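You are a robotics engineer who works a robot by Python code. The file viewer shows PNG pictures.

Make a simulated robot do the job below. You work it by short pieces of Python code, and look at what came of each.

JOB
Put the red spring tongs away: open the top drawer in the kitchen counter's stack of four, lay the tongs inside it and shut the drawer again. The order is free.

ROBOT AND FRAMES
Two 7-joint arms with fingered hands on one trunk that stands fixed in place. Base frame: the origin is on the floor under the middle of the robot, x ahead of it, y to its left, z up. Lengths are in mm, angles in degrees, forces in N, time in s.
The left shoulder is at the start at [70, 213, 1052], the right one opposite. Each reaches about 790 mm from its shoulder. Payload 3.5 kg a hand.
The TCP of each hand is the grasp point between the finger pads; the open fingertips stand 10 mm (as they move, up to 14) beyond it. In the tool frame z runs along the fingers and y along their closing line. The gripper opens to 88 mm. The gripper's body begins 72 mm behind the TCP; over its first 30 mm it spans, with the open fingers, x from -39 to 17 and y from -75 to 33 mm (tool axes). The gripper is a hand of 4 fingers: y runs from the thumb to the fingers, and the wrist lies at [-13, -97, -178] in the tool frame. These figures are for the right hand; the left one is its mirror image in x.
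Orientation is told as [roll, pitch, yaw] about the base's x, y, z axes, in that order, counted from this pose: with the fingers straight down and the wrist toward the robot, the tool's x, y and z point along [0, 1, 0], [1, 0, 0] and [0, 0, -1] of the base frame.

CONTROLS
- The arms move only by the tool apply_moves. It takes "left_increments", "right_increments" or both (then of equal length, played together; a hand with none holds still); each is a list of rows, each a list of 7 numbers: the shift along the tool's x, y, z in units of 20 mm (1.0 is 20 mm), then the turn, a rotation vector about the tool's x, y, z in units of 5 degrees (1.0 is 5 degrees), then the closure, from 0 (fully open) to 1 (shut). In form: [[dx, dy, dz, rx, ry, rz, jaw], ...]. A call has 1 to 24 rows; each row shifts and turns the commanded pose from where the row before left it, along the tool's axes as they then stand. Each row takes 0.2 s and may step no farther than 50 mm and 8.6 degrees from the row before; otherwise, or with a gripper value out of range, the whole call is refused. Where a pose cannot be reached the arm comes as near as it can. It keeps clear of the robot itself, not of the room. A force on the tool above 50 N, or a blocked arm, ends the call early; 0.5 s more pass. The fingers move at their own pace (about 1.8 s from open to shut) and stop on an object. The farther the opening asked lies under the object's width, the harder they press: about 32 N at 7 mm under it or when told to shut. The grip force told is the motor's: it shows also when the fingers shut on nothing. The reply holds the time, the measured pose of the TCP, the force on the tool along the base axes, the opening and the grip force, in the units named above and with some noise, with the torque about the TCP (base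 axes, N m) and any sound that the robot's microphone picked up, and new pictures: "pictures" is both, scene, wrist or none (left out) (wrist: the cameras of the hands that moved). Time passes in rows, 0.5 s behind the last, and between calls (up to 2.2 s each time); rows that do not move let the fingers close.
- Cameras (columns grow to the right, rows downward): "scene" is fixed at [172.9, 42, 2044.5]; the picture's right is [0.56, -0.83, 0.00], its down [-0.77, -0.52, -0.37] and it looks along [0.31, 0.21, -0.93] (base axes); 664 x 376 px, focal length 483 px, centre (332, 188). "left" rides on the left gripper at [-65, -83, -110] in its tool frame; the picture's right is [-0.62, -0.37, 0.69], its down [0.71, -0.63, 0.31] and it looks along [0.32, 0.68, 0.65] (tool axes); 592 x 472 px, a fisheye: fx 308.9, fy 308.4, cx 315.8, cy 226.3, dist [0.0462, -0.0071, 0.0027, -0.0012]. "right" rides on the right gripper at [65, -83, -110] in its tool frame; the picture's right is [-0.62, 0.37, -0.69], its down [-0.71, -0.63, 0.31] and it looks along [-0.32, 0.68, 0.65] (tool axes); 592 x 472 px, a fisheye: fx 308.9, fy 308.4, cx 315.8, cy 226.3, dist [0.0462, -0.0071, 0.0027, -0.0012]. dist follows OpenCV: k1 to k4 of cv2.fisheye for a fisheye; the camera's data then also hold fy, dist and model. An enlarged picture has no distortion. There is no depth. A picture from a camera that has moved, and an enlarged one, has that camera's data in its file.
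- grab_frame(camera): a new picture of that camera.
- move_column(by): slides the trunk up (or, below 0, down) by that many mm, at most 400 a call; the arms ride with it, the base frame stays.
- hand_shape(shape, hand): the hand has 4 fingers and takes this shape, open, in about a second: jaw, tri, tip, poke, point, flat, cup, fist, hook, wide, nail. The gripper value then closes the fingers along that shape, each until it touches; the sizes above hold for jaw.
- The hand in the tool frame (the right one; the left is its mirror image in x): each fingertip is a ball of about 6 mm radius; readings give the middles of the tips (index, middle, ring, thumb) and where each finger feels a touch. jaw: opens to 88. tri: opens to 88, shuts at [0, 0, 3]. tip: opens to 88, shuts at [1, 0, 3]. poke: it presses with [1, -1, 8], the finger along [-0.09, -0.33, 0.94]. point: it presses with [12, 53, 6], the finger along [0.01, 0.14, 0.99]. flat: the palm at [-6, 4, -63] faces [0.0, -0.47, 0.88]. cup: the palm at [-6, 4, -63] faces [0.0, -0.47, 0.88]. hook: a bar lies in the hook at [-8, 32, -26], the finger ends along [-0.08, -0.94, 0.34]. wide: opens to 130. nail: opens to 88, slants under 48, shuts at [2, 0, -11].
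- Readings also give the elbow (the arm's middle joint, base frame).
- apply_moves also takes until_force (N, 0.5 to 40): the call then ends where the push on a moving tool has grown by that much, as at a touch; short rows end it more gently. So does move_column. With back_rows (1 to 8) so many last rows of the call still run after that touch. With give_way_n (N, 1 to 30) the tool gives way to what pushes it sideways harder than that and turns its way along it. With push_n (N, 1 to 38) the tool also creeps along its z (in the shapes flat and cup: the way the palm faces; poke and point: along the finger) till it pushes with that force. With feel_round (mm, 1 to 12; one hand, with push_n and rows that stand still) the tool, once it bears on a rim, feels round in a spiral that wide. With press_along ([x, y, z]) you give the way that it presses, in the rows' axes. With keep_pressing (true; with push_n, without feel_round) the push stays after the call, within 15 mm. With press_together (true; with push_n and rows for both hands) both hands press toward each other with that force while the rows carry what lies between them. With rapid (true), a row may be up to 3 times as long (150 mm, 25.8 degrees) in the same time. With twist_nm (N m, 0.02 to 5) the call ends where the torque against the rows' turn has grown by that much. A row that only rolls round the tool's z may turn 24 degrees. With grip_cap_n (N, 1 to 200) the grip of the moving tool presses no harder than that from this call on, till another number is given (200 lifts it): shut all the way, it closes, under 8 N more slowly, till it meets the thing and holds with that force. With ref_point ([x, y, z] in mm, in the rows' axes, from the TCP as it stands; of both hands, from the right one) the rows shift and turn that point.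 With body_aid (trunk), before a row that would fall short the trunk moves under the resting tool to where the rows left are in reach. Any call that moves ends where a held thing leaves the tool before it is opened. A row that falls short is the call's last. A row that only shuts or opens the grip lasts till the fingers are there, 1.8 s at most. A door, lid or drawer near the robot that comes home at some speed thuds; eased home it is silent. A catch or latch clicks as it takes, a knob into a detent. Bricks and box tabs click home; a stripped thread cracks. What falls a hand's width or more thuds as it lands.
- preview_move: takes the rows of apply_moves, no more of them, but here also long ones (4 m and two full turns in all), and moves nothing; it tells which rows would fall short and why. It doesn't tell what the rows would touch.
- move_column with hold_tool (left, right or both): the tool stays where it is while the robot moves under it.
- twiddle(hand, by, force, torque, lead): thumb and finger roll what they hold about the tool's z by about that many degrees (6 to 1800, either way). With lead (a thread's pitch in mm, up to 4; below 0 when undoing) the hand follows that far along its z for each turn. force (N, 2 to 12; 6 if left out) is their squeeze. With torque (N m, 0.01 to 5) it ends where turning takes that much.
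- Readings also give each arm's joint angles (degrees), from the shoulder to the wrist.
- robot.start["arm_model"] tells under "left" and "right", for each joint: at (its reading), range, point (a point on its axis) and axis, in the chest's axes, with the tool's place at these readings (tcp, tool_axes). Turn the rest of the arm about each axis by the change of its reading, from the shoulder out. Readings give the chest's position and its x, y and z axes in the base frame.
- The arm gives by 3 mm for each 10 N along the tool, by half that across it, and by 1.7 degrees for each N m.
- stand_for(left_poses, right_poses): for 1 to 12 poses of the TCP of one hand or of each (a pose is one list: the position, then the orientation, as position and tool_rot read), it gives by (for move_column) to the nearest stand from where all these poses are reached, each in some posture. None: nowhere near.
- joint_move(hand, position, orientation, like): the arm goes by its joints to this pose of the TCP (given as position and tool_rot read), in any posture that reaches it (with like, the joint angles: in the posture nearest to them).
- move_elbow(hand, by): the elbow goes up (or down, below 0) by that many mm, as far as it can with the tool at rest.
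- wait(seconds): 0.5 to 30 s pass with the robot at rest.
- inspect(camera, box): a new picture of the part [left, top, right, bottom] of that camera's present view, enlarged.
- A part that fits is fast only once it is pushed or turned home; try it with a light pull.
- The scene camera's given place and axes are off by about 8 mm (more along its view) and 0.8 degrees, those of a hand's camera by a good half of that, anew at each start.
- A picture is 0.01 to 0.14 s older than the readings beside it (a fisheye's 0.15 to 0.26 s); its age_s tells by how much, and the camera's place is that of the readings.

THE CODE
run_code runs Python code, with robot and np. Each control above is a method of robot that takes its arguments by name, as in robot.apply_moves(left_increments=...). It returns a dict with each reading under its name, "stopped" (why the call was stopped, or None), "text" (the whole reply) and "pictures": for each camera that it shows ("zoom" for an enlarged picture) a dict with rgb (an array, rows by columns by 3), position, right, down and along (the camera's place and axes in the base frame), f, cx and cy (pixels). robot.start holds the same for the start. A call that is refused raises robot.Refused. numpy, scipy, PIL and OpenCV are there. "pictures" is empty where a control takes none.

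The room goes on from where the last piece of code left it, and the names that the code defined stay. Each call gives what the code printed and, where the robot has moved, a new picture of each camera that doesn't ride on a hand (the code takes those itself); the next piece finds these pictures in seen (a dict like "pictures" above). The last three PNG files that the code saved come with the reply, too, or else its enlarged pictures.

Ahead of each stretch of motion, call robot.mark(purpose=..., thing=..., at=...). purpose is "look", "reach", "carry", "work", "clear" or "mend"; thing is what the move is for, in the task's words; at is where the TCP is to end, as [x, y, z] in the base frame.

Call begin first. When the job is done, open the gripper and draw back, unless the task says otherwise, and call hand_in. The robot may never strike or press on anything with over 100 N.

Request:
begin()

```text
The code runs in /workdir/runs/start0.
time_s: 0.0
left_position: [378.8, 378.3, 1210.0]
left_tool_rot: [0.0, 0.1, 0.0]
left_ft_force: [-0.1, 0.0, 0.0]
left_torque: [-0.01, 0.01, 0.01]
left_width: 87.8
left_grasp_force: 0.1
left_shape: jaw
left_fingertips: [[-5.5, 49.2, 2.3], [8.9, 50.4, 2.9], [22.9, 50.1, 0.2], [0.2, -50.0, 0.8]]
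left_joint angles: [169.8, -7.1, -72.1, 85.0, -83.2, -43.1, 16.3]
left_elbow: [130.9, 205.5, 1340.7]
right_position: [539.7, -75.3, 1163.9]
right_tool_rot: [-0.1, 0.0, 0.1]
right_ft_force: [0.4, -0.3, 1.1]
right_torque: [-0.02, 0.0, -0.01]
right_width: 87.6
right_grasp_force: 0.1
right_shape: jaw
right_fingertips: [[5.0, 49.2, 1.4], [-8.3, 49.9, 3.4], [-23.3, 49.8, -0.3], [0.6, -49.5, 1.1]]
right_joint angles: [157.1, 3.9, 47.0, 72.2, 59.5, -40.3, -22.2]
right_elbow: [201.9, -210.3, 1318.5]
trunk travel left (down, up): [-615.0, 225.0]
chest position: [2.0, 0.1, 1051.2]
chest axes: [[1.0, 0.0, -0.0023], [0.0, 1.0, -0.0007], [0.0023, 0.0007, 1.0]]
at 0 s; pictures: scene
```

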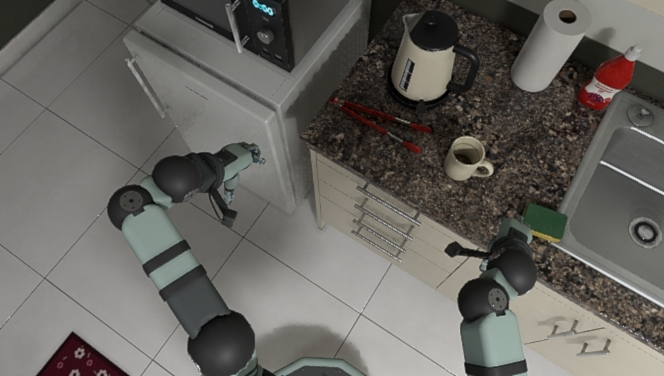

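```python
import numpy as np, json
from PIL import Image
print(robot.start.keys())
for k,v in robot.start.items():
    if k not in('pictures','text'): print(k, v)
s=robot.start['pictures']['scene']
print({k:v for k,v in s.items() if k!='rgb'})
z1=robot.inspect(camera='scene',box=[300,70,460,170])
z2=robot.inspect(camera='scene',box=[300,150,460,280])
l=robot.grab_frame(camera='left'); r=robot.grab_frame(camera='right')
Image.fromarray(z1['pictures']['zoom']['rgb']).save('z1.png')
Image.fromarray(z2['pictures']['zoom']['rgb']).save('z2.png')
Image.fromarray(np.hstack([l['pictures']['left']['rgb'],r['pictures']['right']['rgb']])).save('lr.png')
print({k:v for k,v in z1['pictures']['zoom'].items() if k!='rgb'})
print({k:v for k,v in l['pictures']['left'].items() if k!='rgb'})
print({k:v for k,v in r['pictures']['right'].items() if k!='rgb'})
```

```text
dict_keys(['stopped', 'text', 'time_s', 'left_position', 'left_tool_rot', 'left_ft_force', 'left_torque', 'left_width', 'left_grasp_force', 'left_shape', 'left_fingertips', 'left_joint angles', 'left_elbow', 'right_position', 'right_tool_rot', 'right_ft_force', 'right_torque', 'right_width', 'right_grasp_force', 'right_shape', 'right_fingertips', 'right_joint angles', 'right_elbow', 'trunk travel left (down, up)', 'chest position', 'chest axes', 'pictures', 'arm_model'])
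stopped None
time_s 0.0
left_position [378.8, 378.3, 1210.0]
left_tool_rot [0.0, 0.1, 0.0]
left_ft_force [-0.1, 0.0, 0.0]
left_torque [-0.01, 0.01, 0.01]
left_width 87.8
left_grasp_force 0.1
left_shape jaw
left_fingertips [[-5.5, 49.2, 2.3], [8.9, 50.4, 2.9], [22.9, 50.1, 0.2], [0.2, -50.0, 0.8]]
left_joint angles [169.8, -7.1, -72.1, 85.0, -83.2, -43.1, 16.3]
left_elbow [130.9, 205.5, 1340.7]
right_position [539.7, -75.3, 1163.9]
right_tool_rot [-0.1, 0.0, 0.1]
right_ft_force [0.4, -0.3, 1.1]
right_torque [-0.02, 0.0, -0.01]
right_width 87.6
right_grasp_force 0.1
right_shape jaw
right_fingertips [[5.0, 49.2, 1.4], [-8.3, 49.9, 3.4], [-23.3, 49.8, -0.3], [0.6, -49.5, 1.1]]
right_joint angles [157.1, 3.9, 47.0, 72.2, 59.5, -40.3, -22.2]
right_elbow [201.9, -210.3, 1318.5]
trunk travel left (down, up) [-615.0, 225.0]
chest position [2.0, 0.1, 1051.2]
chest axes [[1.0, 0.0, -0.0023], [0.0, 1.0, -0.0007], [0.0023, 0.0007, 1.0]]
arm_model {'left': {'at': [169.79, -7.09, -72.13, 85.04, -83.16, -43.1, 16.26], 'range': [[-66.0, 170.0], [-23.0, 147.0], [-147.0, 147.0], [2.0, 144.0], [-84.0, 84.0], [-115.0, 115.0], [-172.0, 172.0]], 'point': [[67.6, 144.6, 0.4], [67.6, 212.1, 0.5], [83.0, 201.1, 87.0], [128.2, 202.8, 290.6], [206.9, 403.0, 351.1], [276.6, 389.2, 337.7], [309.9, 389.2, 293.9]], 'axis': [[0.0, -1.0, -0.0007], [-0.9846, -0.0001, 0.175], [-0.1737, 0.1241, -0.9769], [-0.9305, 0.3043, 0.2041], [0.1452, -0.2053, 0.9679], [-0.2232, -0.9598, -0.1701], [-0.6046, -0.0005, 0.7965]], 'slides': [False, False, False, False, False, False, False], 'tcp': [374.1, 376.7, 160.2], 'tool_axes': [[0.0002, 1.0, 0.0008], [1.0, -0.0002, 0.0036], [0.0036, 0.0008, -1.0]]}, 'right': {'at': [157.13, 3.92, 47.01, 72.24, 59.55, -40.33, -22.19], 'range': [[-66.0, 170.0], [-23.0, 147.0], [-147.0,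 147.0], [2.0, 144.0], [-84.0, 84.0], [-115.0, 115.0], [-172.0, 172.0]], 'point': [[67.6, -146.2, 0.2], [67.6, -213.7, 0.2], [101.7, -219.8, 81.6], [200.1, -212.9, 265.4], [367.9, -71.9, 309.1], [435.7, -89.6, 291.5], [469.1, -89.6, 247.7]], 'axis': [[0.0, -1.0, -0.0007], [0.9223, 0.0003, -0.3865], [0.3856, -0.069, 0.9201], [-0.6566, 0.6801, 0.3262], [-0.1694, 0.2884, -0.9424], [-0.3008, -0.9257, -0.2292], [0.6059, 0.0001, -0.7955]], 'slides': [False, False, False, False, False, False, False], 'tcp': [533.5, -77.0, 114.1], 'tool_axes': [[0.0004, 1.0, 0.0005], [1.0, -0.0004, 0.0051], [0.0051, 0.0005, -1.0]]}}
{'position': array([ 172.9,   42. , 2044.5]), 'right': array([ 0.5558, -0.8313,  0.    ]), 'down': array([-0.7718, -0.516 , -0.3716]), 'along': array([ 0.3089,  0.2065, -0.9284]), 'f': 483.0, 'cx': 332.0, 'cy': 188.0, 'age_s': 0.052}
{'position': array([ 172.9,   42. , 2044.5]), 'right': array([ 0.5558, -0.8313,  0.    ]), 'down': array([-0.7718, -0.516 , -0.3716]), 'along': array([ 0.3089,  0.2065, -0.9284]), 'f': 1816.1, 'cx': 151.5, 'cy': 443.7, 'age_s': 0.052}
{'position': array([ 299.1,  313.9, 1318.5]), 'right': array([-0.3678, -0.62  , -0.6931]), 'down': array([-0.6299,  0.7144, -0.3049]), 'along': array([ 0.6841,  0.3244, -0.6532]), 'f': 308.9, 'cx': 315.8, 'cy': 226.3, 'fy': 308.4, 'dist': array([ 0.0462, -0.0071,  0.0027, -0.0012]), 'model': 'fisheye', 'age_s': 0.241}
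{'position': array([ 455.4,  -10. , 1273.3]), 'right': array([ 0.3676, -0.6182,  0.6947]), 'down': array([-0.6294, -0.7154, -0.3035]), 'along': array([ 0.6846, -0.3257, -0.6521]), 'f': 308.9, 'cx': 315.8, 'cy': 226.3, 'fy': 308.4, 'dist': array([ 0.0462, -0.0071,  0.0027, -0.0012]), 'model': 'fisheye', 'age_s': 0.248}
at 0 s; pictures: z1.png, z2.png, lr.png
```

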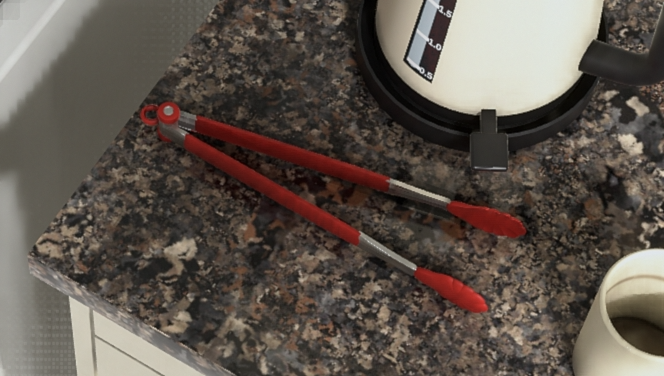

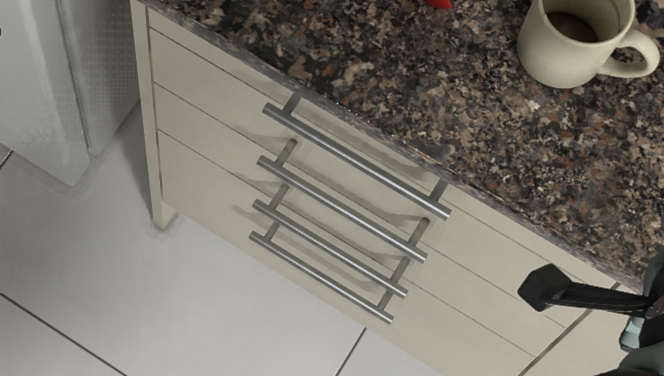

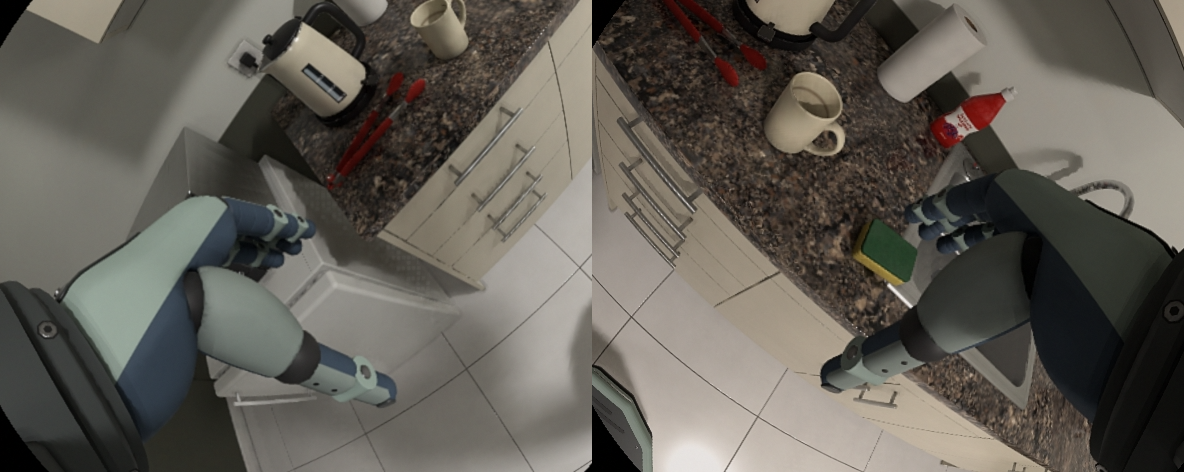

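```python
import cv2
def ray(p,u,v):
    if p.get('model')=='fisheye':
        K=np.array([[p['f'],0,p['cx']],[0,p['fy'],p['cy']],[0,0,1.]])
        xy=cv2.fisheye.undistortPoints(np.array([[[u,v]]],float),K,np.array(p['dist'],float))[0,0]
    else: xy=[(u-p['cx'])/p['f'],(v-p['cy'])/p.get('fy',p['f'])]
    d=np.array(p['along'])+xy[0]*np.array(p['right'])+xy[1]*np.array(p['down'])
    return np.array(p['position'],float),d/np.linalg.norm(d)
def proj(p,X):
    d=np.array(X,float)-p['position']; c=np.array([d@p['right'],d@p['down'],d@p['along']])
    if p.get('model')=='fisheye':
        r=np.hypot(c[0],c[1]); th=np.arctan2(r,c[2]); k=p['dist']
        td=th*(1+k[0]*th**2+k[1]*th**4+k[2]*th**6+k[3]*th**8)
        return np.array([p['cx']+p['f']*td*c[0]/r,p['cy']+p['fy']*td*c[1]/r])
    return np.array([p['cx']+p['f']*c[0]/c[2],p['cy']+p.get('fy',p['f'])*c[1]/c[2]])
def tri(*obs):
    A=np.zeros((3,3));b=np.zeros(3);R=[ray(*o) for o in obs]
    for o,d in R:
        M=np.eye(3)-np.outer(d,d);A+=M;b+=M@o
    X=np.linalg.solve(A,b)
    return X.round(1),[round(float(np.linalg.norm(np.cross(X-o,d))),1) for o,d in R]
def onplane(p,u,v,val,ax=2):
    o,d=ray(p,u,v);return (o+d*(val-o[ax])/d[ax]).round(1)
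def zoom(cam,box,name=None):
    p=robot.inspect(camera=cam,box=box)['pictures']['zoom']
    if name: Image.fromarray(p['rgb']).save(name)
    return p
S1=z1['pictures']['zoom'];S2=z2['pictures']['zoom']
L1=zoom('left',[305,60,455,210],'a.png')
L2=zoom('left',[420,90,570,250],'b.png')
R2=zoom('right',[0,100,140,280],'c.png')
for p in (L1,L2,R2): print(p['rgb'].shape,{k:v for k,v in p.items() if k!='rgb'})
```

```text
(592, 592, 3) {'position': array([ 299.1,  313.9, 1318.5]), 'right': array([-0.3678, -0.62  , -0.6931]), 'down': array([-0.6299,  0.7144, -0.3049]), 'along': array([ 0.6841,  0.3244, -0.6532]), 'f': 1023.2, 'cx': 45.5, 'cy': 645.8, 'age_s': 0.241}
(592, 592, 3) {'position': array([ 299.1,  313.9, 1318.5]), 'right': array([-0.3678, -0.62  , -0.6931]), 'down': array([-0.6299,  0.7144, -0.3049]), 'along': array([ 0.6841,  0.3244, -0.6532]), 'f': 770.4, 'cx': -269.4, 'cy': 489.9, 'age_s': 0.241}
(592, 592, 3) {'position': array([ 455.4,  -10. , 1273.3]), 'right': array([ 0.3676, -0.6182,  0.6947]), 'down': array([-0.6294, -0.7154, -0.3035]), 'along': array([ 0.6846, -0.3257, -0.6521]), 'f': 590.2, 'cx': 964.7, 'cy': 412.5, 'age_s': 0.248}
at 0 s; pictures: a.png, b.png, c.png
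```

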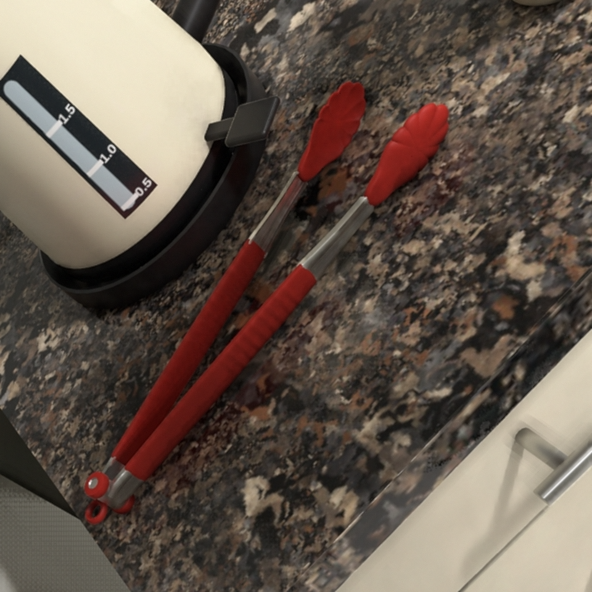

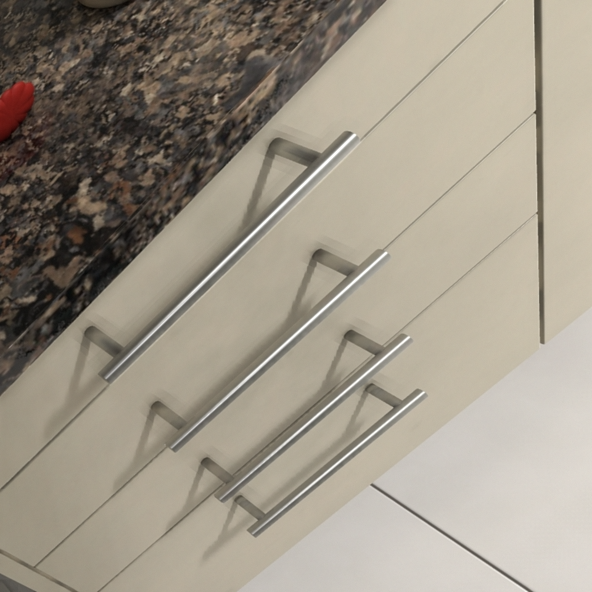

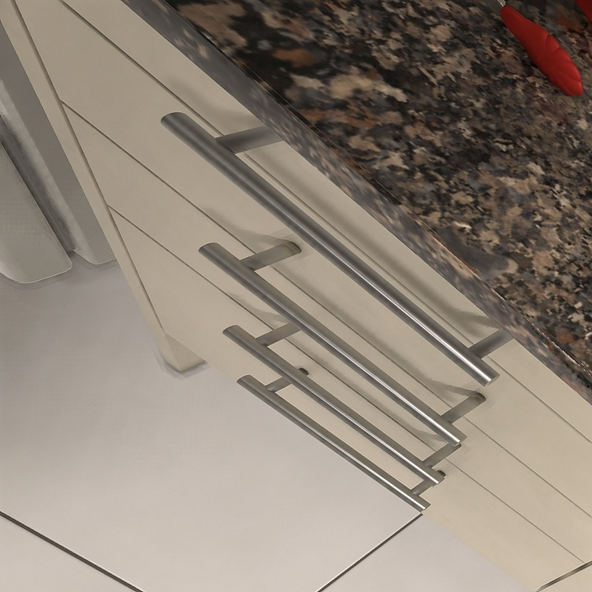

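```python
R1=zoom('right',[60,0,200,100],'a.png')
print(R1['rgb'].shape)
print('h1 left',tri((S2,265,107),(L2,104,378),(R2,168,119)), tri((L2,104,378),(R2,168,119)))
print('h1 right',tri((S2,449,215),(L2,353,136),(R2,492,379)),tri((L2,353,136),(R2,492,379)))
print('h2 left',tri((S2,259,159),(L2,173,448),(R2,204,248)))
print('h2 right',tri((S2,425,258),(L2,386,253),(R2,461,442)))
print('h3 left',tri((S2,254,204),(L2,219,498),(R2,228,330)))
print('h4 left',tri((S2,251,235),(L2,252,533),(R2,241,380)))
print('hinge',tri((S1,168,111),(L1,93,483)))
print('tip near',tri((S1,486,308),(L1,444,106),(R2,578,93)))
print('tip far',tri((S1,526,231),(L1,360,85)))
print('near neck',tri((S1,416,271),(L1,370,199),(R2,503,8)))
print('far neck',tri((S1,449,206),(L1,301,176)))
print('near grip end',tri((S1,359,238),(L1,308,272)))
print('far grip end',tri((S1,388,184),(L1,256,246)))
print('post base left',tri((L2,91,332),(S2,296,95)))
print('h2 post base left',tri((L2,157,407),(S2,292,143),(R2,295,248)))
print('h2 post base right',tri((L2,319,256),(S2,425,221),(R2,479,397)))
```

```text
(592, 592, 3)
h1 left (array([621. , 267.1, 809. ]), [6.6, 3.7, 4.2]) (array([619.1, 270.3, 808.9]), [1.9, 1.9])
h1 right (array([627.4,  68.4, 800.2]), [7.4, 1.9, 5.8]) (array([622.7,  72.5, 805.2]), [0.1, 0.1])
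h2 left (array([619.3, 265.9, 666.6]), [7.0, 3.6, 4.3])
h2 right (array([626.4,  67.6, 654.6]), [7.5, 2.0, 5.8])
h3 left (array([618.6, 264.8, 525.4]), [7.1, 5.3, 4.6])
h4 left (array([617.8, 264.1, 404.1]), [8.0, 5.9, 5.7])
hinge (array([760.6, 422. , 934.8]), [1.4, 1.4])
tip near (array([752.4, 160.6, 922.6]), [5.9, 0.6, 5.6])
tip far (array([830.1, 164.3, 913.1]), [0.2, 0.2])
near neck (array([749.5, 214.8, 925.3]), [5.7, 1.9, 4.2])
far neck (array([817. , 219.9, 914.6]), [1.0, 1.0])
near grip end (array([760.2, 259.5, 913.3]), [0.7, 0.7])
far grip end (array([807.3, 264.4, 915.6]), [0.6, 0.6])
post base left (array([657.4, 247.9, 801.9]), [4.2, 4.2])
h2 post base left (array([658.3, 247.8, 660. ]), [3.4, 6.0, 3.4])
h2 post base right (array([662.3,  88.4, 653.5]), [2.0, 7.5, 5.8])
at 0 s; pictures: a.png
```

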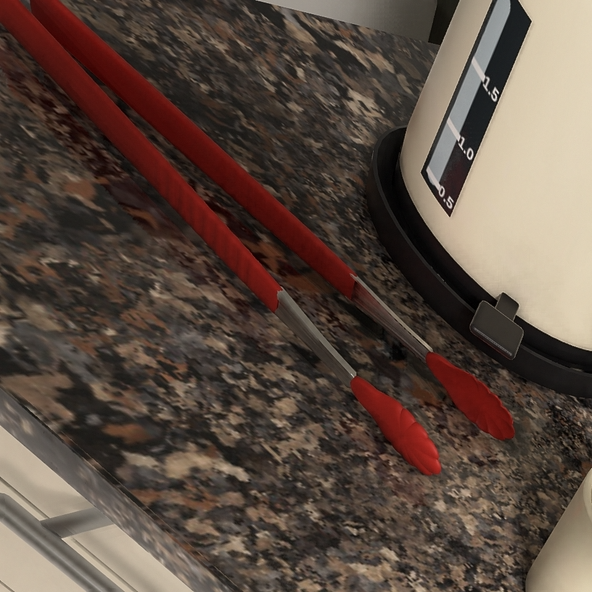

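```python
def projN(p,X):
    d=X-p['position']; c=np.stack([d@p['right'],d@p['down'],d@p['along']],-1)
    if p.get('model')=='fisheye':
        r=np.hypot(c[...,0],c[...,1]); th=np.arctan2(r,c[...,2]); k=p['dist']
        td=th*(1+k[0]*th**2+k[1]*th**4+k[2]*th**6+k[3]*th**8)
        return np.stack([p['cx']+p['f']*td*c[...,0]/r,p['cy']+p['fy']*td*c[...,1]/r],-1)
    return np.stack([p['cx']+p['f']*c[...,0]/c[...,2],p['cy']+p.get('fy',p['f'])*c[...,1]/c[...,2]],-1)
def ortho(p,z,x0,x1,y0,y1,res=1.):
    xs=np.arange(x1,x0,-res); ys=np.arange(y1,y0,-res)
    X=np.stack([xs[:,None]+0*ys[None],ys[None]+0*xs[:,None],np.full((len(xs),len(ys)),z)],-1)
    uv=projN(p,X).astype(np.float32)
    return cv2.remap(p['rgb'],uv[...,0],uv[...,1],cv2.INTER_LINEAR)
Sz=zoom('scene',[295,60,535,230]); Lz=zoom('left',[290,0,520,240]); Rz=zoom('right',[0,0,240,240])
ims=[ortho(p,900,600,1000,0,480) for p in (Sz,Lz,Rz)]
Image.fromarray(np.hstack(ims)).save('a.png')
```

```text
at 0 s; pictures: a.png
```

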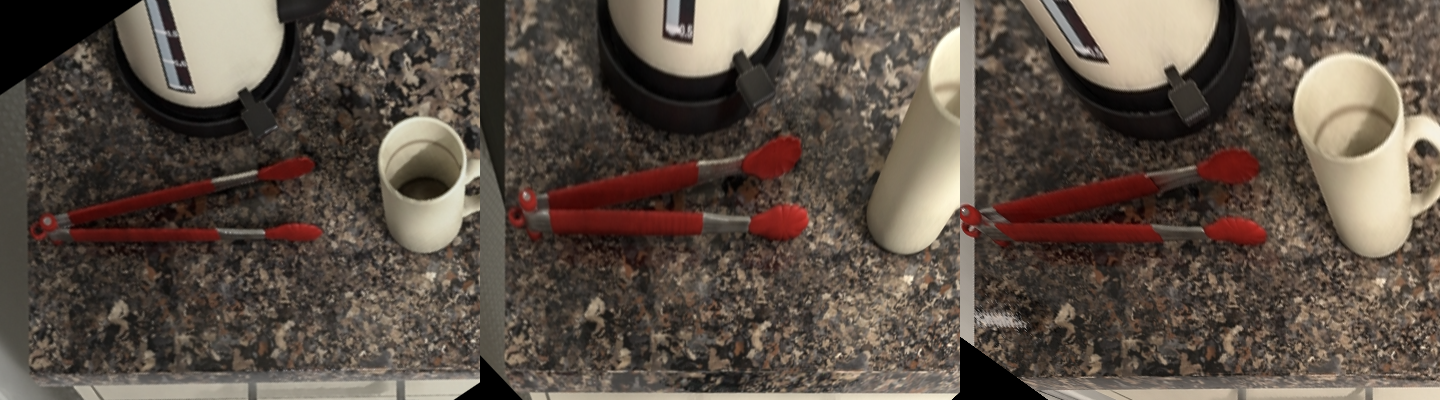

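```python
from scipy.optimize import least_squares
from scipy.spatial.transform import Rotation as Rot
g=[cv2.cvtColor(i,cv2.COLOR_RGB2GRAY).astype(np.float32) for i in ims]
g=[cv2.GaussianBlur(i,(0,0),1.0) for i in g]
tracks=[]
def sub(res,loc):
    x,y=loc
    if x in(0,res.shape[1]-1) or y in (0,res.shape[0]-1): return None
    dx=0.5*(res[y,x-1]-res[y,x+1])/(res[y,x-1]-2*res[y,x]+res[y,x+1]);dy=0.5*(res[y-1,x]-res[y+1,x])/(res[y-1,x]-2*res[y,x]+res[y+1,x])
    return x+dx,y+dy
for r0 in list(range(40,350,25)):
  for c0 in range(60,440,25):
    T=g[0][r0-14:r0+15,c0-14:c0+15]
    ok=[(r0,c0)]
    for k in(1,2):
        W=g[k][r0-36:r0+37,c0-36:c0+37]
        res=cv2.matchTemplate(W,T,cv2.TM_CCOEFF_NORMED);_,m,_,loc=cv2.minMaxLoc(res)
        sl=sub(res,loc)
        if m>0.75 and sl: ok.append((r0+sl[1]-22,c0+sl[0]-22))
    rgb=ims[0][r0-14:r0+15,c0-14:c0+15].astype(float)
    if len(ok)==3 and (rgb[...,0]-rgb[...,1]).max()<65 and (r0>265 or (c0>330 and r0<100) or (c0<100 and r0<180)):
        tracks.append([(nm,p,*proj(p,[1000-a,480-b,900])) for nm,p,(a,b) in zip('slr',(Sz,Lz,Rz),ok)])
print(len(tracks))
extra={'h1l':[('s',S2,265,107),('l',L2,104,378),('r',R2,168,119)],
'h1r':[('s',S2,449,215),('l',L2,353,136),('r',R2,492,379)],
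'h2l':[('s',S2,259,159),('l',L2,173,448),('r',R2,204,248)],
'h2r':[('s',S2,425,258),('l',L2,386,253),('r',R2,461,442)],
'h3l':[('s',S2,254,204),('l',L2,219,498),('r',R2,228,330)],
'h3r':[('s',S2,406,294),('l',L2,409,338),('r',R2,441,480)],
'h4l':[('s',S2,251,235),('l',L2,252,533),('r',R2,241,380)],
'h4r':[('s',S2,392,320),('l',L2,423,393),('r',R2,427,508)],
'pb2l':[('l',L2,157,407),('s',S2,292,143),('r',R2,295,248)],
'pb2r':[('l',L2,319,256),('s',S2,425,221),('r',R2,479,397)],
'tipn':[('s',S1,486,308),('l',L1,444,106),('r',R1,437,472)],
'tipf':[('s',S1,526,231),('l',L1,360,85),('r',R1,513,435)],
'hinge':[('s',S1,168,111),('l',L1,93,483)],
'ksw':[('s',S1,490,152),('l',L1,252,121),('r',R1,497,328)],
}
names=list(extra);alltr=tracks+[extra[n] for n in names]
def adj(p,c):
    q=dict(p);Rm=Rot.from_rotvec(np.radians(c[3:])).as_matrix()
    q['position']=p['position']+c[:3]
    for k in('right','down','along'):q[k]=Rm@p[k]
    return q
X0=np.array([tri(*[o[1:] for o in t])[0] for t in alltr]);nt=len(tracks)
def resid(v):
    C=dict(zip('slr',v[:18].reshape(3,6)));zc=v[18];X=v[19:].reshape(-1,3);out=[]
    cache={}
    for i,t in enumerate(alltr):
        for nm,p,u,w in t:
            if id(p) not in cache: cache[id(p)]=adj(p,C[nm])
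            out+=list((proj(cache[id(p)],X[i])-[u,w])/(1.0 if i<nt else 2.5))
    out+=list((X[:nt,2]-zc)/0.3)
    out+=list(C['s']/[5,5,8,.5,.5,.5])+list(C['l']/[3,3,3,.3,.3,.3])+list(C['r']/[3,3,3,.3,.3,.3])
    E=dict(zip(names,X[nt:]))
    for a in'234':
        out+=list((E['h1l'][:2]-E['h%sl'%a][:2])/1.)+list((E['h1r'][:2]-E['h%sr'%a][:2])/1.)
    for a in'1234': out.append(E['h%sl'%a][2]-E['h%sr'%a][2])
    return np.array(out)
sol=least_squares(resid,np.r_[np.zeros(18),900,X0.ravel()],loss='soft_l1',max_nfev=30)
CAL=dict(zip('slr',sol.x[:18].reshape(3,6)));print({k:v.round(2) for k,v in CAL.items()},sol.x[18],np.sqrt(np.mean(sol.fun**2)))
for n,x in zip(names,sol.x[19:].reshape(-1,3)[nt:]):print(n,x.round(1))
```

```text
59
{'s': array([ 0.62,  5.04, -1.94,  0.37,  0.15, -0.51]), 'l': array([-1.28, -0.17,  2.65,  0.01,  0.1 ,  0.44]), 'r': array([ 0.96, -1.14, -1.93,  0.02, -0.34, -0.14])} 905.105154622153 0.1921333955744876
h1l [624.5 271.9 801.4]
h1r [627.2  71.3 801.3]
h2l [624.3 271.9 654. ]
h2r [627.1  71.1 653.9]
h3l [624.5 271.7 508.1]
h3r [627.2  71.2 508. ]
h4l [624.4 271.8 381.9]
h4r [627.2  71.2 381.9]
pb2l [663.7 252.8 649.3]
pb2r [663.8  91.7 650.7]
tipn [754.9 163.3 920.6]
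tipf [823.  170.1 919.7]
hinge [760.6 427.3 934.9]
ksw [850.  219.  943.9]
at 0 s; pictures: none, as the robot has not moved
```

```python
R0=np.array([[0,1,0],[1,0,0],[0,0,-1.]]).T
def RM(rpy): return Rot.from_euler('xyz',rpy,degrees=True).as_matrix()@R0
def RPY(R): return Rot.from_matrix(R@R0.T).as_euler('xyz',degrees=True)
def A(p,n): return adj(p,CAL[n])
ims=[ortho(A(p,n),905,600,1000,0,480) for p,n in ((Sz,'s'),(Lz,'l'),(Rz,'r'))]
Image.fromarray(np.hstack(ims)).save('a.png')
# front view of the drawer plane
def frontv(p,x,y0,y1,z0,z1,res=1.):
    zs=np.arange(z1,z0,-res); ys=np.arange(y1,y0,-res)
    X=np.stack([np.full((len(zs),len(ys)),x),ys[None]+0*zs[:,None],zs[:,None]+0*ys[None]],-1)
    uv=projN(p,X).astype(np.float32)
    return cv2.remap(p['rgb'],uv[...,0],uv[...,1],cv2.INTER_LINEAR)
Lw=zoom('left',[350,0,592,300])
Image.fromarray(frontv(A(Lw,'l'),663,-150,500,450,950)).save('b.png')
def rows_between(p0,R0_,p1,R1_,jaw,n=1):
    out=[];p=np.array(p0,float);R=R0_
    rv=Rot.from_matrix(R0_.T@R1_).as_rotvec()/n;dp=(np.array(p1,float)-p)/n
    for i in range(n):
        out.append(list(R.T@dp/20)+list(np.degrees(rv)/5)+[jaw]);R=R@Rot.from_rotvec(rv).as_matrix()
    return out
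st=robot.start
def prev(hand,wps,st,n=1):
    p=np.array(st[hand+'_position']);R=RM(st[hand+'_tool_rot']);rows=[]
    for q,o in wps:
        R1_=RM(o) if len(np.shape(o))==1 else o
        rows+=rows_between(p,R,q,R1_,0,n);p=np.array(q,float);R=R1_
    r=robot.preview_move(**{hand+'_increments':[[float(x) for x in w] for w in rows]});return r
for pit in(-60,-45):
  for h in('right','left'):
    r=prev(h,[([540,165,850],[0,pit,0]),([628,165,801],[0,pit,0]),([488,165,801],[0,pit,0]),([348,165,801],[0,pit,0])],st,3)
    print(h,pit,r['text'])
print(r.keys())
print(prev('left',[([770,310,1000],[0,0,0]),([775,310,915],[0,0,0]),([770,310,1000],[0,0,0]),([545,230,1000],[0,0,0]),([545,230,760],[0,0,0])],st,3)['text'])
```

```text
right -60 right hand would fall short: row 2, 3, 4, 5, 6, 7, 8, 9, 10, 11, 12 (row 2: the arm would meet the robot's body; short by 22.0 mm and 3.0 degrees; no clear posture reaches the last pose from here; it does with the tool turned by [11.0, 21.0, 18.0] degrees about the base axes; with body_aid the robot looks for a place from which the rows are in reach)
right fingertips at the last pose, as now bent (base frame): [[373.0, 170.0, 842.0], [375.0, 156.0, 843.0], [372.0, 142.0, 844.0], [323.0, 165.0, 757.0]]
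left -60 left hand would fall short: row 1, 2, 3, 4, 5, 6, 7, 8, 9, 10, 11, 12 (row 1: the arm would meet the robot's body; short by 72.0 mm and 10.0 degrees; the last pose is in reach with the trunk moved by 50.0 mm; with body_aid the robot looks for a place from which the rows are in reach)
left fingertips at the last pose, as now bent (base frame): [[375.0, 159.0, 843.0], [376.0, 173.0, 843.0], [373.0, 187.0, 844.0], [324.0, 164.0, 757.0]]
right -45 right hand would fall short: row 3, 4, 5, 6, 7, 8, 9, 10, 11, 12 (row 3: the arm would meet the robot's body; short by 121.0 mm and 14.0 degrees; no clear posture reaches the last pose from here; it does with the tool turned by [8.0, 11.0, 8.0] degrees about the base axes; with body_aid the robot looks for a place from which the rows are in reach)
right fingertips at the last pose, as now bent (base frame): [[383.0, 170.0, 834.0], [384.0, 156.0, 834.0], [382.0, 142.0, 836.0], [312.0, 165.0, 765.0]]
left -45 left hand would fall short: row 1, 2, 3, 4, 5, 6, 7, 8, 9, 10, 11, 12 (row 1: the arm would meet the robot's body; short by 69.0 mm and 7.0 degrees; the last pose is in reach with the trunk moved by 100.0 mm; with body_aid the robot looks for a place from which the rows are in reach)
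left fingertips at the last pose, as now bent (base frame): [[384.0, 159.0, 834.0], [386.0, 173.0, 834.0], [384.0, 187.0, 836.0], [314.0, 164.0, 765.0]]
dict_keys(['stopped', 'text', 'left hand would fall short', 'left fingertips at the last pose, as now bent (base frame)', 'pictures'])
left hand would fall short: row 3, 4, 5, 6, 7, 8, 9 (row 3: the arm is stretched; short by 48.0 mm and 0.0 degrees; another posture of the arm reaches the last pose; with body_aid the robot looks for a place from which the rows are in reach)
left fingertips at the last pose, as now bent (base frame): [[594.0, 224.0, 758.0], [595.0, 238.0, 757.0], [595.0, 252.0, 760.0], [495.0, 229.0, 759.0]]
at 0 s; pictures: scene, a.png, b.png
```

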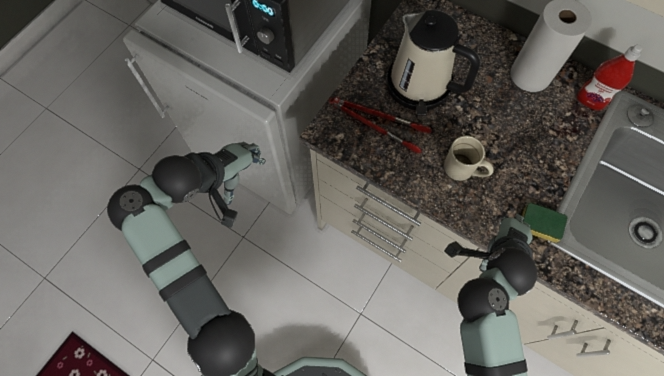

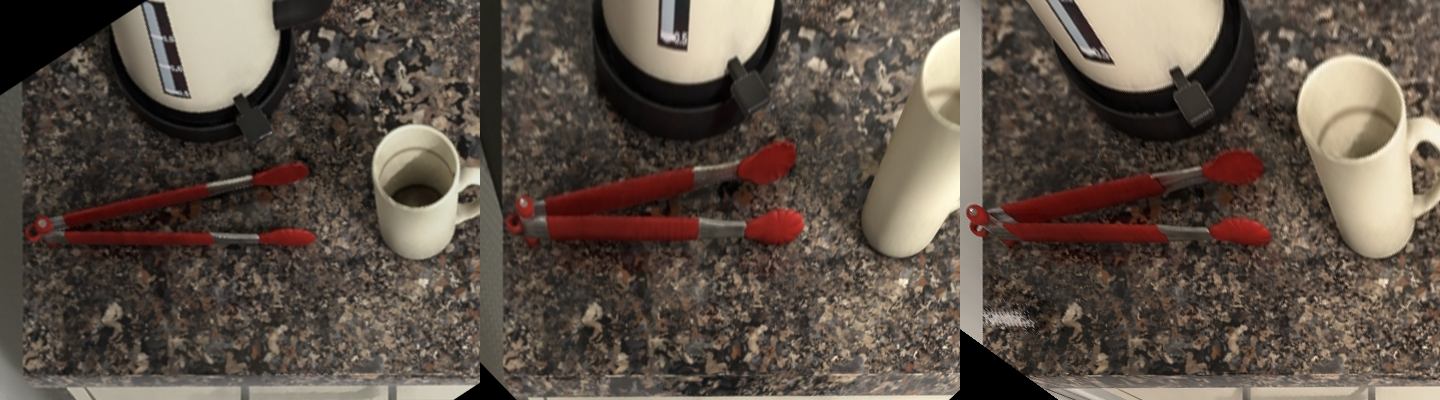

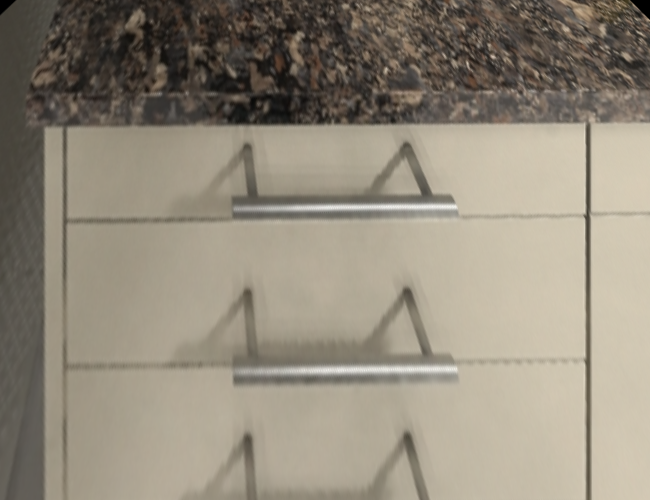

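```python
AM=st['arm_model']
def FK(h,q,chest=None):
    m=AM[h];R=np.eye(3);t=np.zeros(3);pts=[]
    for i in range(7):
        a=np.array(m['axis'][i]);a=a/np.linalg.norm(a);p=np.array(m['point'][i])
        pts.append(R@p+t)
        Ri=Rot.from_rotvec(a*np.radians(q[i]-m['at'][i])).as_matrix()
        t=R@(p-Ri@p)+t;R=R@Ri
    c=np.array([2,0,1051.2]) if chest is None else np.array(chest)
    return R@np.array(m['tcp'])+t+c+[3,1,-1],R@np.array(m['tool_axes']).T,np.array(pts)+c
def IK(h,P,R,q0,dz=0,w=0.02):
    rg=np.array(AM[h]['range']);ch=[2,0,1051.2+dz]
    def f(q):
        p,r,_=FK(h,q,ch)
        return np.r_[p-P,np.degrees(Rot.from_matrix(r@R.T).as_rotvec())*3,w*(q-q0)]
    s=least_squares(f,np.clip(q0,rg[:,0]+.1,rg[:,1]-.1),bounds=(rg[:,0],rg[:,1]))
    return s.x,np.linalg.norm(s.fun[:6])
for h in('left','right'):
    print(FK(h,AM[h]['at']));print(FK(h,np.zeros(7))[2].round())
def sf(**k):
    try: r=robot.stand_for(**k);return r['text']
    except Exception as e: return str(e)
for pit in(-90,-75,-60,-45):
  for h in('left','right'):
    print(h,pit,sf(**{h+'_poses':[[628,165,801,0,pit,0],[490,165,801,0,pit,0],[360,165,801,0,pit,0]]}))
for pit in (0,-10,-20):
    print('tongs',pit,sf(left_poses=[[775,310,1000,0,pit,0],[775,310,915,0,pit,0],[545,230,1000,0,pit,0],[545,230,765,0,pit,0]]))
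```

```text
(array([ 379.1,  377.7, 1210.4]), array([[ 2.0e-04,  1.0e+00,  3.6e-03],
       [ 1.0e+00, -2.0e-04,  8.0e-04],
       [ 8.0e-04,  3.6e-03, -1.0e+00]]), array([[  69.6,  144.6, 1051.6],
       [  69.6,  212.1, 1051.7],
       [  85. ,  201.1, 1138.2],
       [ 130.2,  202.8, 1341.8],
       [ 208.9,  403. , 1402.3],
       [ 278.6,  389.2, 1388.9],
       [ 311.9,  389.2, 1345.1]]))
[[  70.  145. 1052.]
 [  70.  212. 1052.]
 [  70.  212.  963.]
 [  41.  212.  756.]
 [  71.  213.  535.]
 [  71.  213.  463.]
 [  71.  213.  408.]]
(array([ 538.5,  -76. , 1164.3]), array([[ 4.0e-04,  1.0e+00,  5.1e-03],
       [ 1.0e+00, -4.0e-04,  5.0e-04],
       [ 5.0e-04,  5.1e-03, -1.0e+00]]), array([[  69.6, -146.2, 1051.4],
       [  69.6, -213.7, 1051.4],
       [ 103.7, -219.8, 1132.8],
       [ 202.1, -212.9, 1316.6],
       [ 369.9,  -71.9, 1360.3],
       [ 437.7,  -89.6, 1342.7],
       [ 471.1,  -89.6, 1298.9]]))
[[  70. -146. 1051.]
 [  70. -214. 1051.]
 [  70. -214.  963.]
 [  41. -213.  756.]
 [  71. -213.  535.]
 [  71. -213.  462.]
 [  71. -213.  407.]]
left -90 by: 0.0
right -90 by: None
left -75 by: 0.0
right -75 by: None
left -60 by: None
right -60 by: None
left -45 by: 100.0
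right -45 by: None
tongs 0 by: None
tongs -10 by: None
tongs -20 by: None
at 0 s; pictures: scene
```

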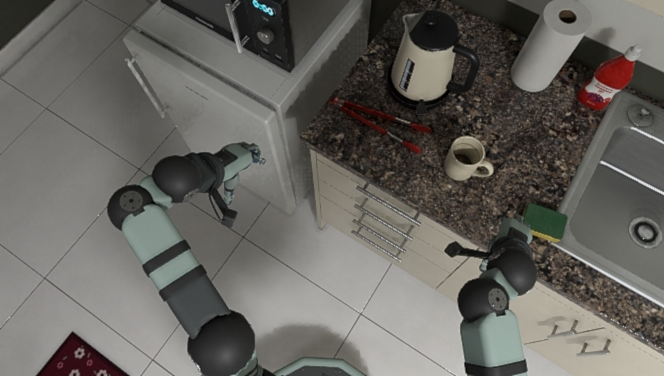

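```python
rng=np.random.default_rng(0)
def sols(h,P,o,dz=0,n=14):
    rg=np.array(AM[h]['range']);out=[]
    R=RM(o) if len(np.shape(o))==1 else o
    for i in range(n):
        q0=rng.uniform(rg[:,0],rg[:,1]);q,e=IK(h,np.array(P,float),R,q0,dz,0.002)
        if e<1.5: out.append(q)
    return out
for pit in (0,-10,-20,-30):
  for P in ([775,310,1000],[775,310,915],[545,230,1000],[545,230,765]):
    print(pit,P,sf(left_poses=[P+[0,pit,0]]))
for P,o in(([775,310,915],[0,-20,0]),([545,230,765],[0,-10,0]),([628,171,801],[0,-70,0]),([360,171,801],[0,-70,0])):
    print(P,o)
    for q in sols('left',P,o): print('  ',q.round(),'elbow',FK('left',q)[2][3].round())
```

```text
0 [775, 310, 1000] by: None
0 [775, 310, 915] by: None
0 [545, 230, 1000] by: 0.0
0 [545, 230, 765] by: 0.0
-10 [775, 310, 1000] by: None
-10 [775, 310, 915] by: None
-10 [545, 230, 1000] by: 0.0
-10 [545, 230, 765] by: 0.0
-20 [775, 310, 1000] by: None
-20 [775, 310, 915] by: None
-20 [545, 230, 1000] by: 0.0
-20 [545, 230, 765] by: 0.0
-30 [775, 310, 1000] by: 0.0
-30 [775, 310, 915] by: 0.0
-30 [545, 230, 1000] by: 0.0
-30 [545, 230, 765] by: 0.0
[775, 310, 915] [0, -20, 0]
   [  77.   26.  147.   38.   40.   35. -127.] elbow [ 340.  327. 1014.]
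   [  85.   29.  120.   37.   42.   21. -106.] elbow [ 340.  335. 1044.]
   [114.  17.  12.  48.   1. -10. -21.] elbow [ 340.  295. 1140.]
   [ 92.  30.  99.  39.  40.  11. -91.] elbow [ 338.  337. 1064.]
   [111.  23.  32.  47.  13.  -9. -39.] elbow [ 337.  315. 1128.]
   [114.  16.   7.  48.  -3. -10. -16.] elbow [ 342.  289. 1142.]
   [ 94.  30.  90.  40.  38.   7. -84.] elbow [ 338.  337. 1073.]
   [114.  13.  -0.  48.  -7. -10. -10.] elbow [ 343.  280. 1143.]
[545, 230, 765] [0, -10, 0]
   [ 39.  48. 143. 110.  61.  54. -73.] elbow [220. 421. 905.]
   [127.  11.   2. 114.  -0.  34. -11.] elbow [ 319.  268. 1202.]
   [ -66.  136. -141.  113.   27.   37.  -36.] elbow [ 283.  405. 1123.]
   [119. -23. -30. 113. -28.  37.  13.] elbow [ 324.  110. 1165.]
   [124.  29.  18. 114.  14.  35. -24.] elbow [ 304.  346. 1175.]
   [123.  30.  19. 114.  15.  35. -25.] elbow [ 302.  351. 1172.]
   [ 52.  54. 125. 111.  55.  50. -65.] elbow [230. 438. 946.]
   [ 69.  57. 102. 112.  49.  46. -58.] elbow [242. 446. 992.]
   [ 75.  58.  93. 112.  47.  45. -55.] elbow [ 247.  446. 1007.]
   [119. -23. -30. 113. -28.  37.  13.] elbow [ 324.  110. 1165.]
[628, 171, 801] [0, -70, 0]
   [  32.   31.  109.   84.  -62.   10. -143.] elbow [219. 340. 830.]
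   [ 92.   5.  22.  87.  49. 103.  28.] elbow [ 365.  227. 1038.]
   [  27.   29.  118.   85.  -57.    7. -146.] elbow [206. 333. 818.]
   [ 94.  -6. -11.  88. -44. 103. -34.] elbow [ 365.  184. 1045.]
   [  29.   30.  115.   85.  -59.    8. -145.] elbow [211. 336. 822.]
   [ 90.  -9. -19.  83. -66. 105. -49.] elbow [ 363.  174. 1026.]
[360, 171, 801] [0, -70, 0]
at 0 s; pictures: scene
```

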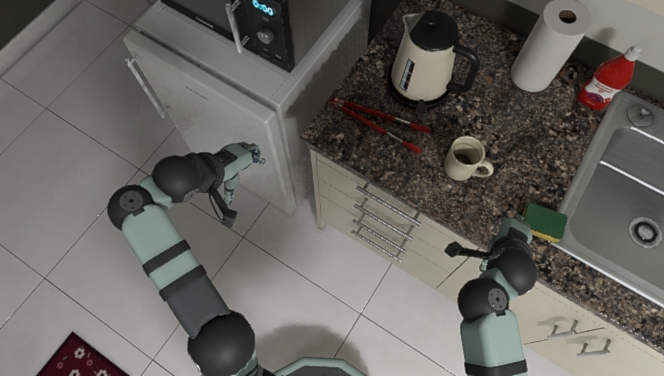

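```python
def Rh(pit,side): return RM([0,pit,0])@Rot.from_rotvec([0,np.radians(side),0]).as_matrix()
def pose(P,R): return [float(x) for x in list(P)+list(RPY(R))]
for h,sides in(('right',(0,15,25,35,45)),('left',(0,-15,-25,-35))):
  for pit in(-50,-60,-70,-80):
    print(h,pit,[(s,sf(**{h+'_poses':[pose([x,160 if h=='right' else 180,801],Rh(pit,s)) for x in(628,500,375)]})) for s in sides])
print(Rh(-60,25))
for pit in(-12,-15,-18,-21,-24):
    r=prev('left',[([600,330,1100],[0,pit,6]),([740,320,970],[0,pit,6]),([775,310,918],[0,pit,6])],st,3)
    print(pit,r['text'].split('\n')[0])
```

```text
right -50 [(0, 'by: None'), (15, 'by: None'), (25, 'by: -200.0'), (35, 'by: -200.0'), (45, 'by: -200.0')]
right -60 [(0, 'by: None'), (15, 'by: None'), (25, 'by: -200.0'), (35, 'by: -200.0'), (45, 'by: -300.0')]
right -70 [(0, 'by: None'), (15, 'by: -400.0'), (25, 'by: -300.0'), (35, 'by: -300.0'), (45, 'by: -300.0')]
right -80 [(0, 'by: -500.0'), (15, 'by: -400.0'), (25, 'by: -300.0'), (35, 'by: -300.0'), (45, 'by: -200.0')]
left -50 [(0, 'by: 100.0'), (-15, 'by: 0.0'), (-25, 'by: 0.0'), (-35, 'by: 0.0')]
left -60 [(0, 'by: 100.0'), (-15, 'by: 0.0'), (-25, 'by: 0.0'), (-35, 'by: 0.0')]
left -70 [(0, 'by: 0.0'), (-15, 'by: 0.0'), (-25, 'by: 0.0'), (-35, 'by: -100.0')]
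left -80 [(0, 'by: 0.0'), (-15, 'by: -100.0'), (-25, 'by: -100.0'), (-35, 'by: -100.0')]
[[-0.36599815  0.5         0.78488557]
 [ 0.90630779  0.          0.42261826]
 [ 0.21130913  0.8660254  -0.45315389]]
-12 every row is in reach
-15 every row is in reach
-18 every row is in reach
-21 every row is in reach
-24 every row is in reach
at 0 s; pictures: scene
```

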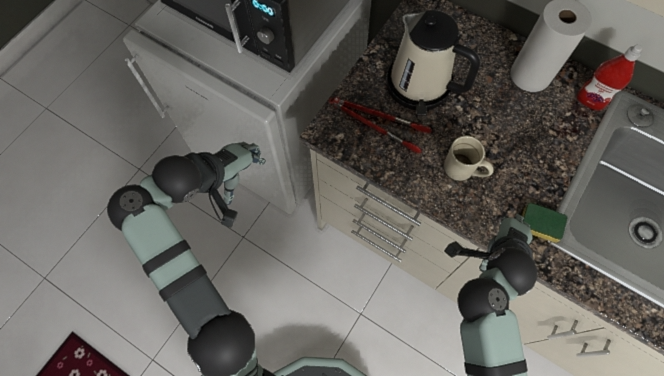

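```python
def short(r): return r['text'].split('\n')[0][:260]
for pit in(-4,-7,-10):
    r=prev('left',[([600,330,1100],[0,pit,6]),([740,320,970],[0,pit,6]),([775,310,918],[0,pit,6])],st,3)
    print(pit,short(r))
for pit in(-45,-55,-65):
  for side in(0,-15,-25):
    R=Rh(pit,side)
    r=prev('left',[([500,330,1140],[0,-3,0]),([540,240,950],Rh(-20,side/2)),([560,190,850],R),([628,180,801],R),([500,180,801],R),([380,180,801],R)],st,3)
    print(pit,side,short(r))
```

```text
-4 left hand would fall short: row 8, 9 (row 8: the arm is stretched; short by 4.0 mm and 0.0 degrees; no clear posture reaches the last pose from here; it does with the tool turned by [23.0, -19.0, 2.0] degrees about the base axes; with body_aid the robot looks 
-7 left hand would fall short: row 9 (row 9: the arm is stretched; short by 6.0 mm and 0.0 degrees; no clear posture reaches the last pose from here; it does with the tool turned by [23.0, -19.0, 3.0] degrees about the base axes; with body_aid the robot looks for
-10 every row is in reach
-45 0 left hand would fall short: row 4, 18 (row 4: the arm would meet the robot's body; short by 23.0 mm and 2.0 degrees; the last pose is in reach with the trunk moved by 100.0 mm; with body_aid the robot looks for a place from which the rows are in reach)
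-45 -15 left hand would fall short: row 18 (row 18: joint 4, 5 at its end (1 is at the shoulder); short by 4.0 mm and 0.0 degrees; another posture of the arm reaches the last pose; with body_aid the robot looks for a place from which the rows are in reach)
-45 -25 every row is in reach
-55 0 left hand would fall short: row 4, 16, 17, 18 (row 4: the arm would meet the robot's body; short by 23.0 mm and 2.0 degrees; the last pose is in reach with the trunk moved by 50.0 mm; with body_aid the robot looks for a place from which the rows are in reach)
-55 -15 every row is in reach
-55 -25 every row is in reach
-65 0 left hand would fall short: row 4, 15, 16, 17, 18 (row 4: the arm would meet the robot's body; short by 23.0 mm and 2.0 degrees; the last pose is in reach with the trunk moved by 50.0 mm; with body_aid the robot looks for a place from which the rows are in rea
-65 -15 every row is in reach
-65 -25 every row is in reach
at 0 s; pictures: scene
```

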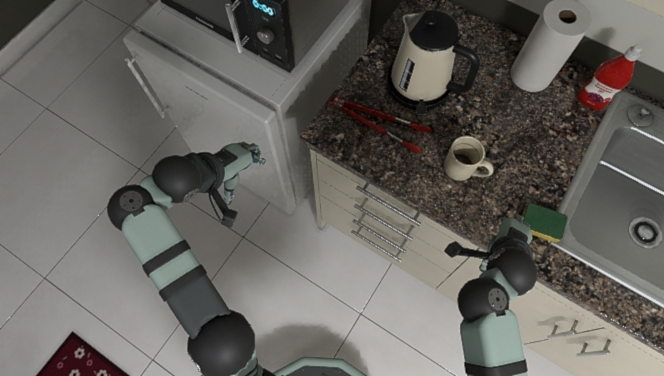

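```python
for dz in(0,100):
 for pit,side in((-50,0),(-55,-15),(-65,-15)):
  print('==',dz,pit,side)
  for x in(628,380):
    S=sols('left',[x,180,801],Rh(pit,side),dz,10)
    S.sort(key=lambda q:q[2])
    for q in S: print('  ',x,q.round(),'elbow',FK('left',q,[2,0,1051+dz])[2][3].round())
```

```text
== 0 -50 0
   628 [107.  -8.   6. 100.  43.  76.  39.] elbow [ 357.  169. 1112.]
   628 [110.   1.   6. 102.   8.  79.   2.] elbow [ 356.  214. 1127.]
   628 [109.  -4.   7. 101.  30.  78.  24.] elbow [ 357.  190. 1121.]
   628 [  54.   44.   87.   99.  -52.   43. -128.] elbow [257. 395. 912.]
== 0 -55 -15
   628 [ 87.  34.  28.  90. -71.  44. -88.] elbow [ 320.  365. 1012.]
   628 [  71.   45.   58.   92.  -58.   31. -101.] elbow [278. 404. 964.]
   628 [  58.   48.   78.   94.  -50.   25. -108.] elbow [253. 413. 932.]
   380 [ -33.  -23. -147.  139.   51.    2. -163.] elbow [-59. 111. 804.]
   380 [ -33.  -23. -147.  139.   51.    2. -163.] elbow [-59. 111. 804.]
   380 [ 138.  147.  -14.  139.  -21.    1. -158.] elbow [-76. 367. 845.]
   380 [  23.   62.   74.  138.  -84.    5. -155.] elbow [127. 459. 897.]
   380 [  23.   62.   74.  138.  -84.    5. -155.] elbow [127. 459. 897.]
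   380 [ -33.   49.  147.  139.  -43.    2. -157.] elbow [-21. 424. 865.]
== 0 -65 -15
   628 [ 95. -13. -25.  91. -31.  98.   2.] elbow [ 361.  157. 1052.]
   628 [ 93.  -4.   3.  86.  60. 100.  66.] elbow [ 365.  190. 1039.]
   628 [  66.   39.   54.   82.  -74.   27. -104.] elbow [287. 379. 938.]
   628 [  51.   43.   81.   85.  -61.   15. -113.] elbow [250. 393. 901.]
   628 [  29.   40.  119.   89.  -42.    4. -128.] elbow [199. 383. 846.]
   380 [ -33.  -23. -147.  131.   51.  -12. -171.] elbow [-59. 111. 804.]
   380 [  15.   59.   82.  130.  -84.   -7. -153.] elbow [112. 449. 878.]
   380 [  11.   59.   87.  130.  -82.   -7. -153.] elbow [104. 449. 877.]
== 100 -50 0
   628 [ 79. -23. -17.  76.  64.  63.  76.] elbow [ 335.  105. 1073.]
   628 [ 91.   3.   3.  85. -14.  80. -17.] elbow [ 365.  223. 1127.]
   628 [ 89.   6.   4.  83. -30.  79. -34.] elbow [ 363.  239. 1118.]
   628 [ 68.  28.  42.  76. -65.  53. -98.] elbow [ 312.  334. 1031.]
   628 [  63.   31.   52.   76.  -64.   47. -104.] elbow [ 299.  343. 1016.]
   628 [  61.   31.   56.   76.  -63.   45. -106.] elbow [ 293.  346. 1010.]
   628 [  48.   34.   79.   78.  -58.   34. -119.] elbow [259. 355. 974.]
   628 [  46.   34.   82.   78.  -57.   33. -120.] elbow [255. 356. 970.]
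   380 [ 153.  147.  -42.  122.  -51.   -1. -171.] elbow [-29. 357. 912.]
   380 [   3.   45.   95.  119.  -84.    8. -164.] elbow [ 84. 399. 922.]
   380 [   3.   45.   95.  119.  -84.    8. -164.] elbow [ 84. 399. 922.]
   380 [   3.   45.   95.  119.  -84.    8. -164.] elbow [ 84. 399. 922.]
   380 [ -17.   40.  122.  121.  -65.    2. -168.] elbow [ 14. 382. 915.]
== 100 -55 -15
   628 [ 85. -10. -17.  79.   1.  87.  25.] elbow [ 358.  171. 1097.]
   628 [ 85. -10. -16.  79.   4.  87.  28.] elbow [ 358.  169. 1097.]
   628 [ 70.  24.  24.  64. -73.  46. -76.] elbow [ 318.  320. 1032.]
   628 [ 62.  31.  45.  67. -68.  32. -87.] elbow [ 294.  346. 1010.]
   628 [  22.   32.  127.   76.  -32.   -2. -128.] elbow [185. 349. 915.]
   380 [ 170.  130.  -65.  115.  -63.   -7. -144.] elbow [ 44. 423. 945.]
   380 [ 145.  147.  -25.  118.  -29.  -14. -154.] elbow [-53. 363. 927.]
   380 [  15.   52.   79.  112.  -84.    0. -140.] elbow [119. 428. 954.]
   380 [  12.   52.   83.  113.  -82.   -1. -140.] elbow [110. 429. 953.]
   380 [   4.   53.   94.  113.  -75.   -3. -142.] elbow [ 87. 429. 950.]
== 100 -65 -15
   628 [  21.  -14. -133.   60.   56.   -7.  152.] elbow [191. 163. 886.]
   628 [  24.  -16. -123.   57.   62.   -1.  146.] elbow [204. 155. 894.]
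   628 [72. -8. -6. 61. 53. 93. 64.] elbow [ 340.  176. 1035.]
   628 [73. -7. -6. 62. 50. 93. 61.] elbow [ 341.  177. 1038.]
   628 [ 62.  16.  14.  45. -81.  56. -71.] elbow [308. 287. 991.]
   380 [ -27.  -21. -143.  106.   59.  -23.  172.] elbow [-35. 122. 889.]
   380 [ -27.  -21. -143.  106.   59.  -23.  172.] elbow [-35. 122. 889.]
   380 [ 156.  141.  -43.  108.  -49.  -25. -148.] elbow [ -9. 381. 921.]
   380 [ 150.  147.  -32.  109.  -38.  -28. -152.] elbow [-36. 360. 917.]
   380 [   7.   47.   90.  102.  -84.  -12. -137.] elbow [ 95. 409. 931.]
   380 [   7.   47.   90.  102.  -84.  -12. -137.] elbow [ 95. 409. 931.]
at 0 s; pictures: none, as the robot has not moved
```

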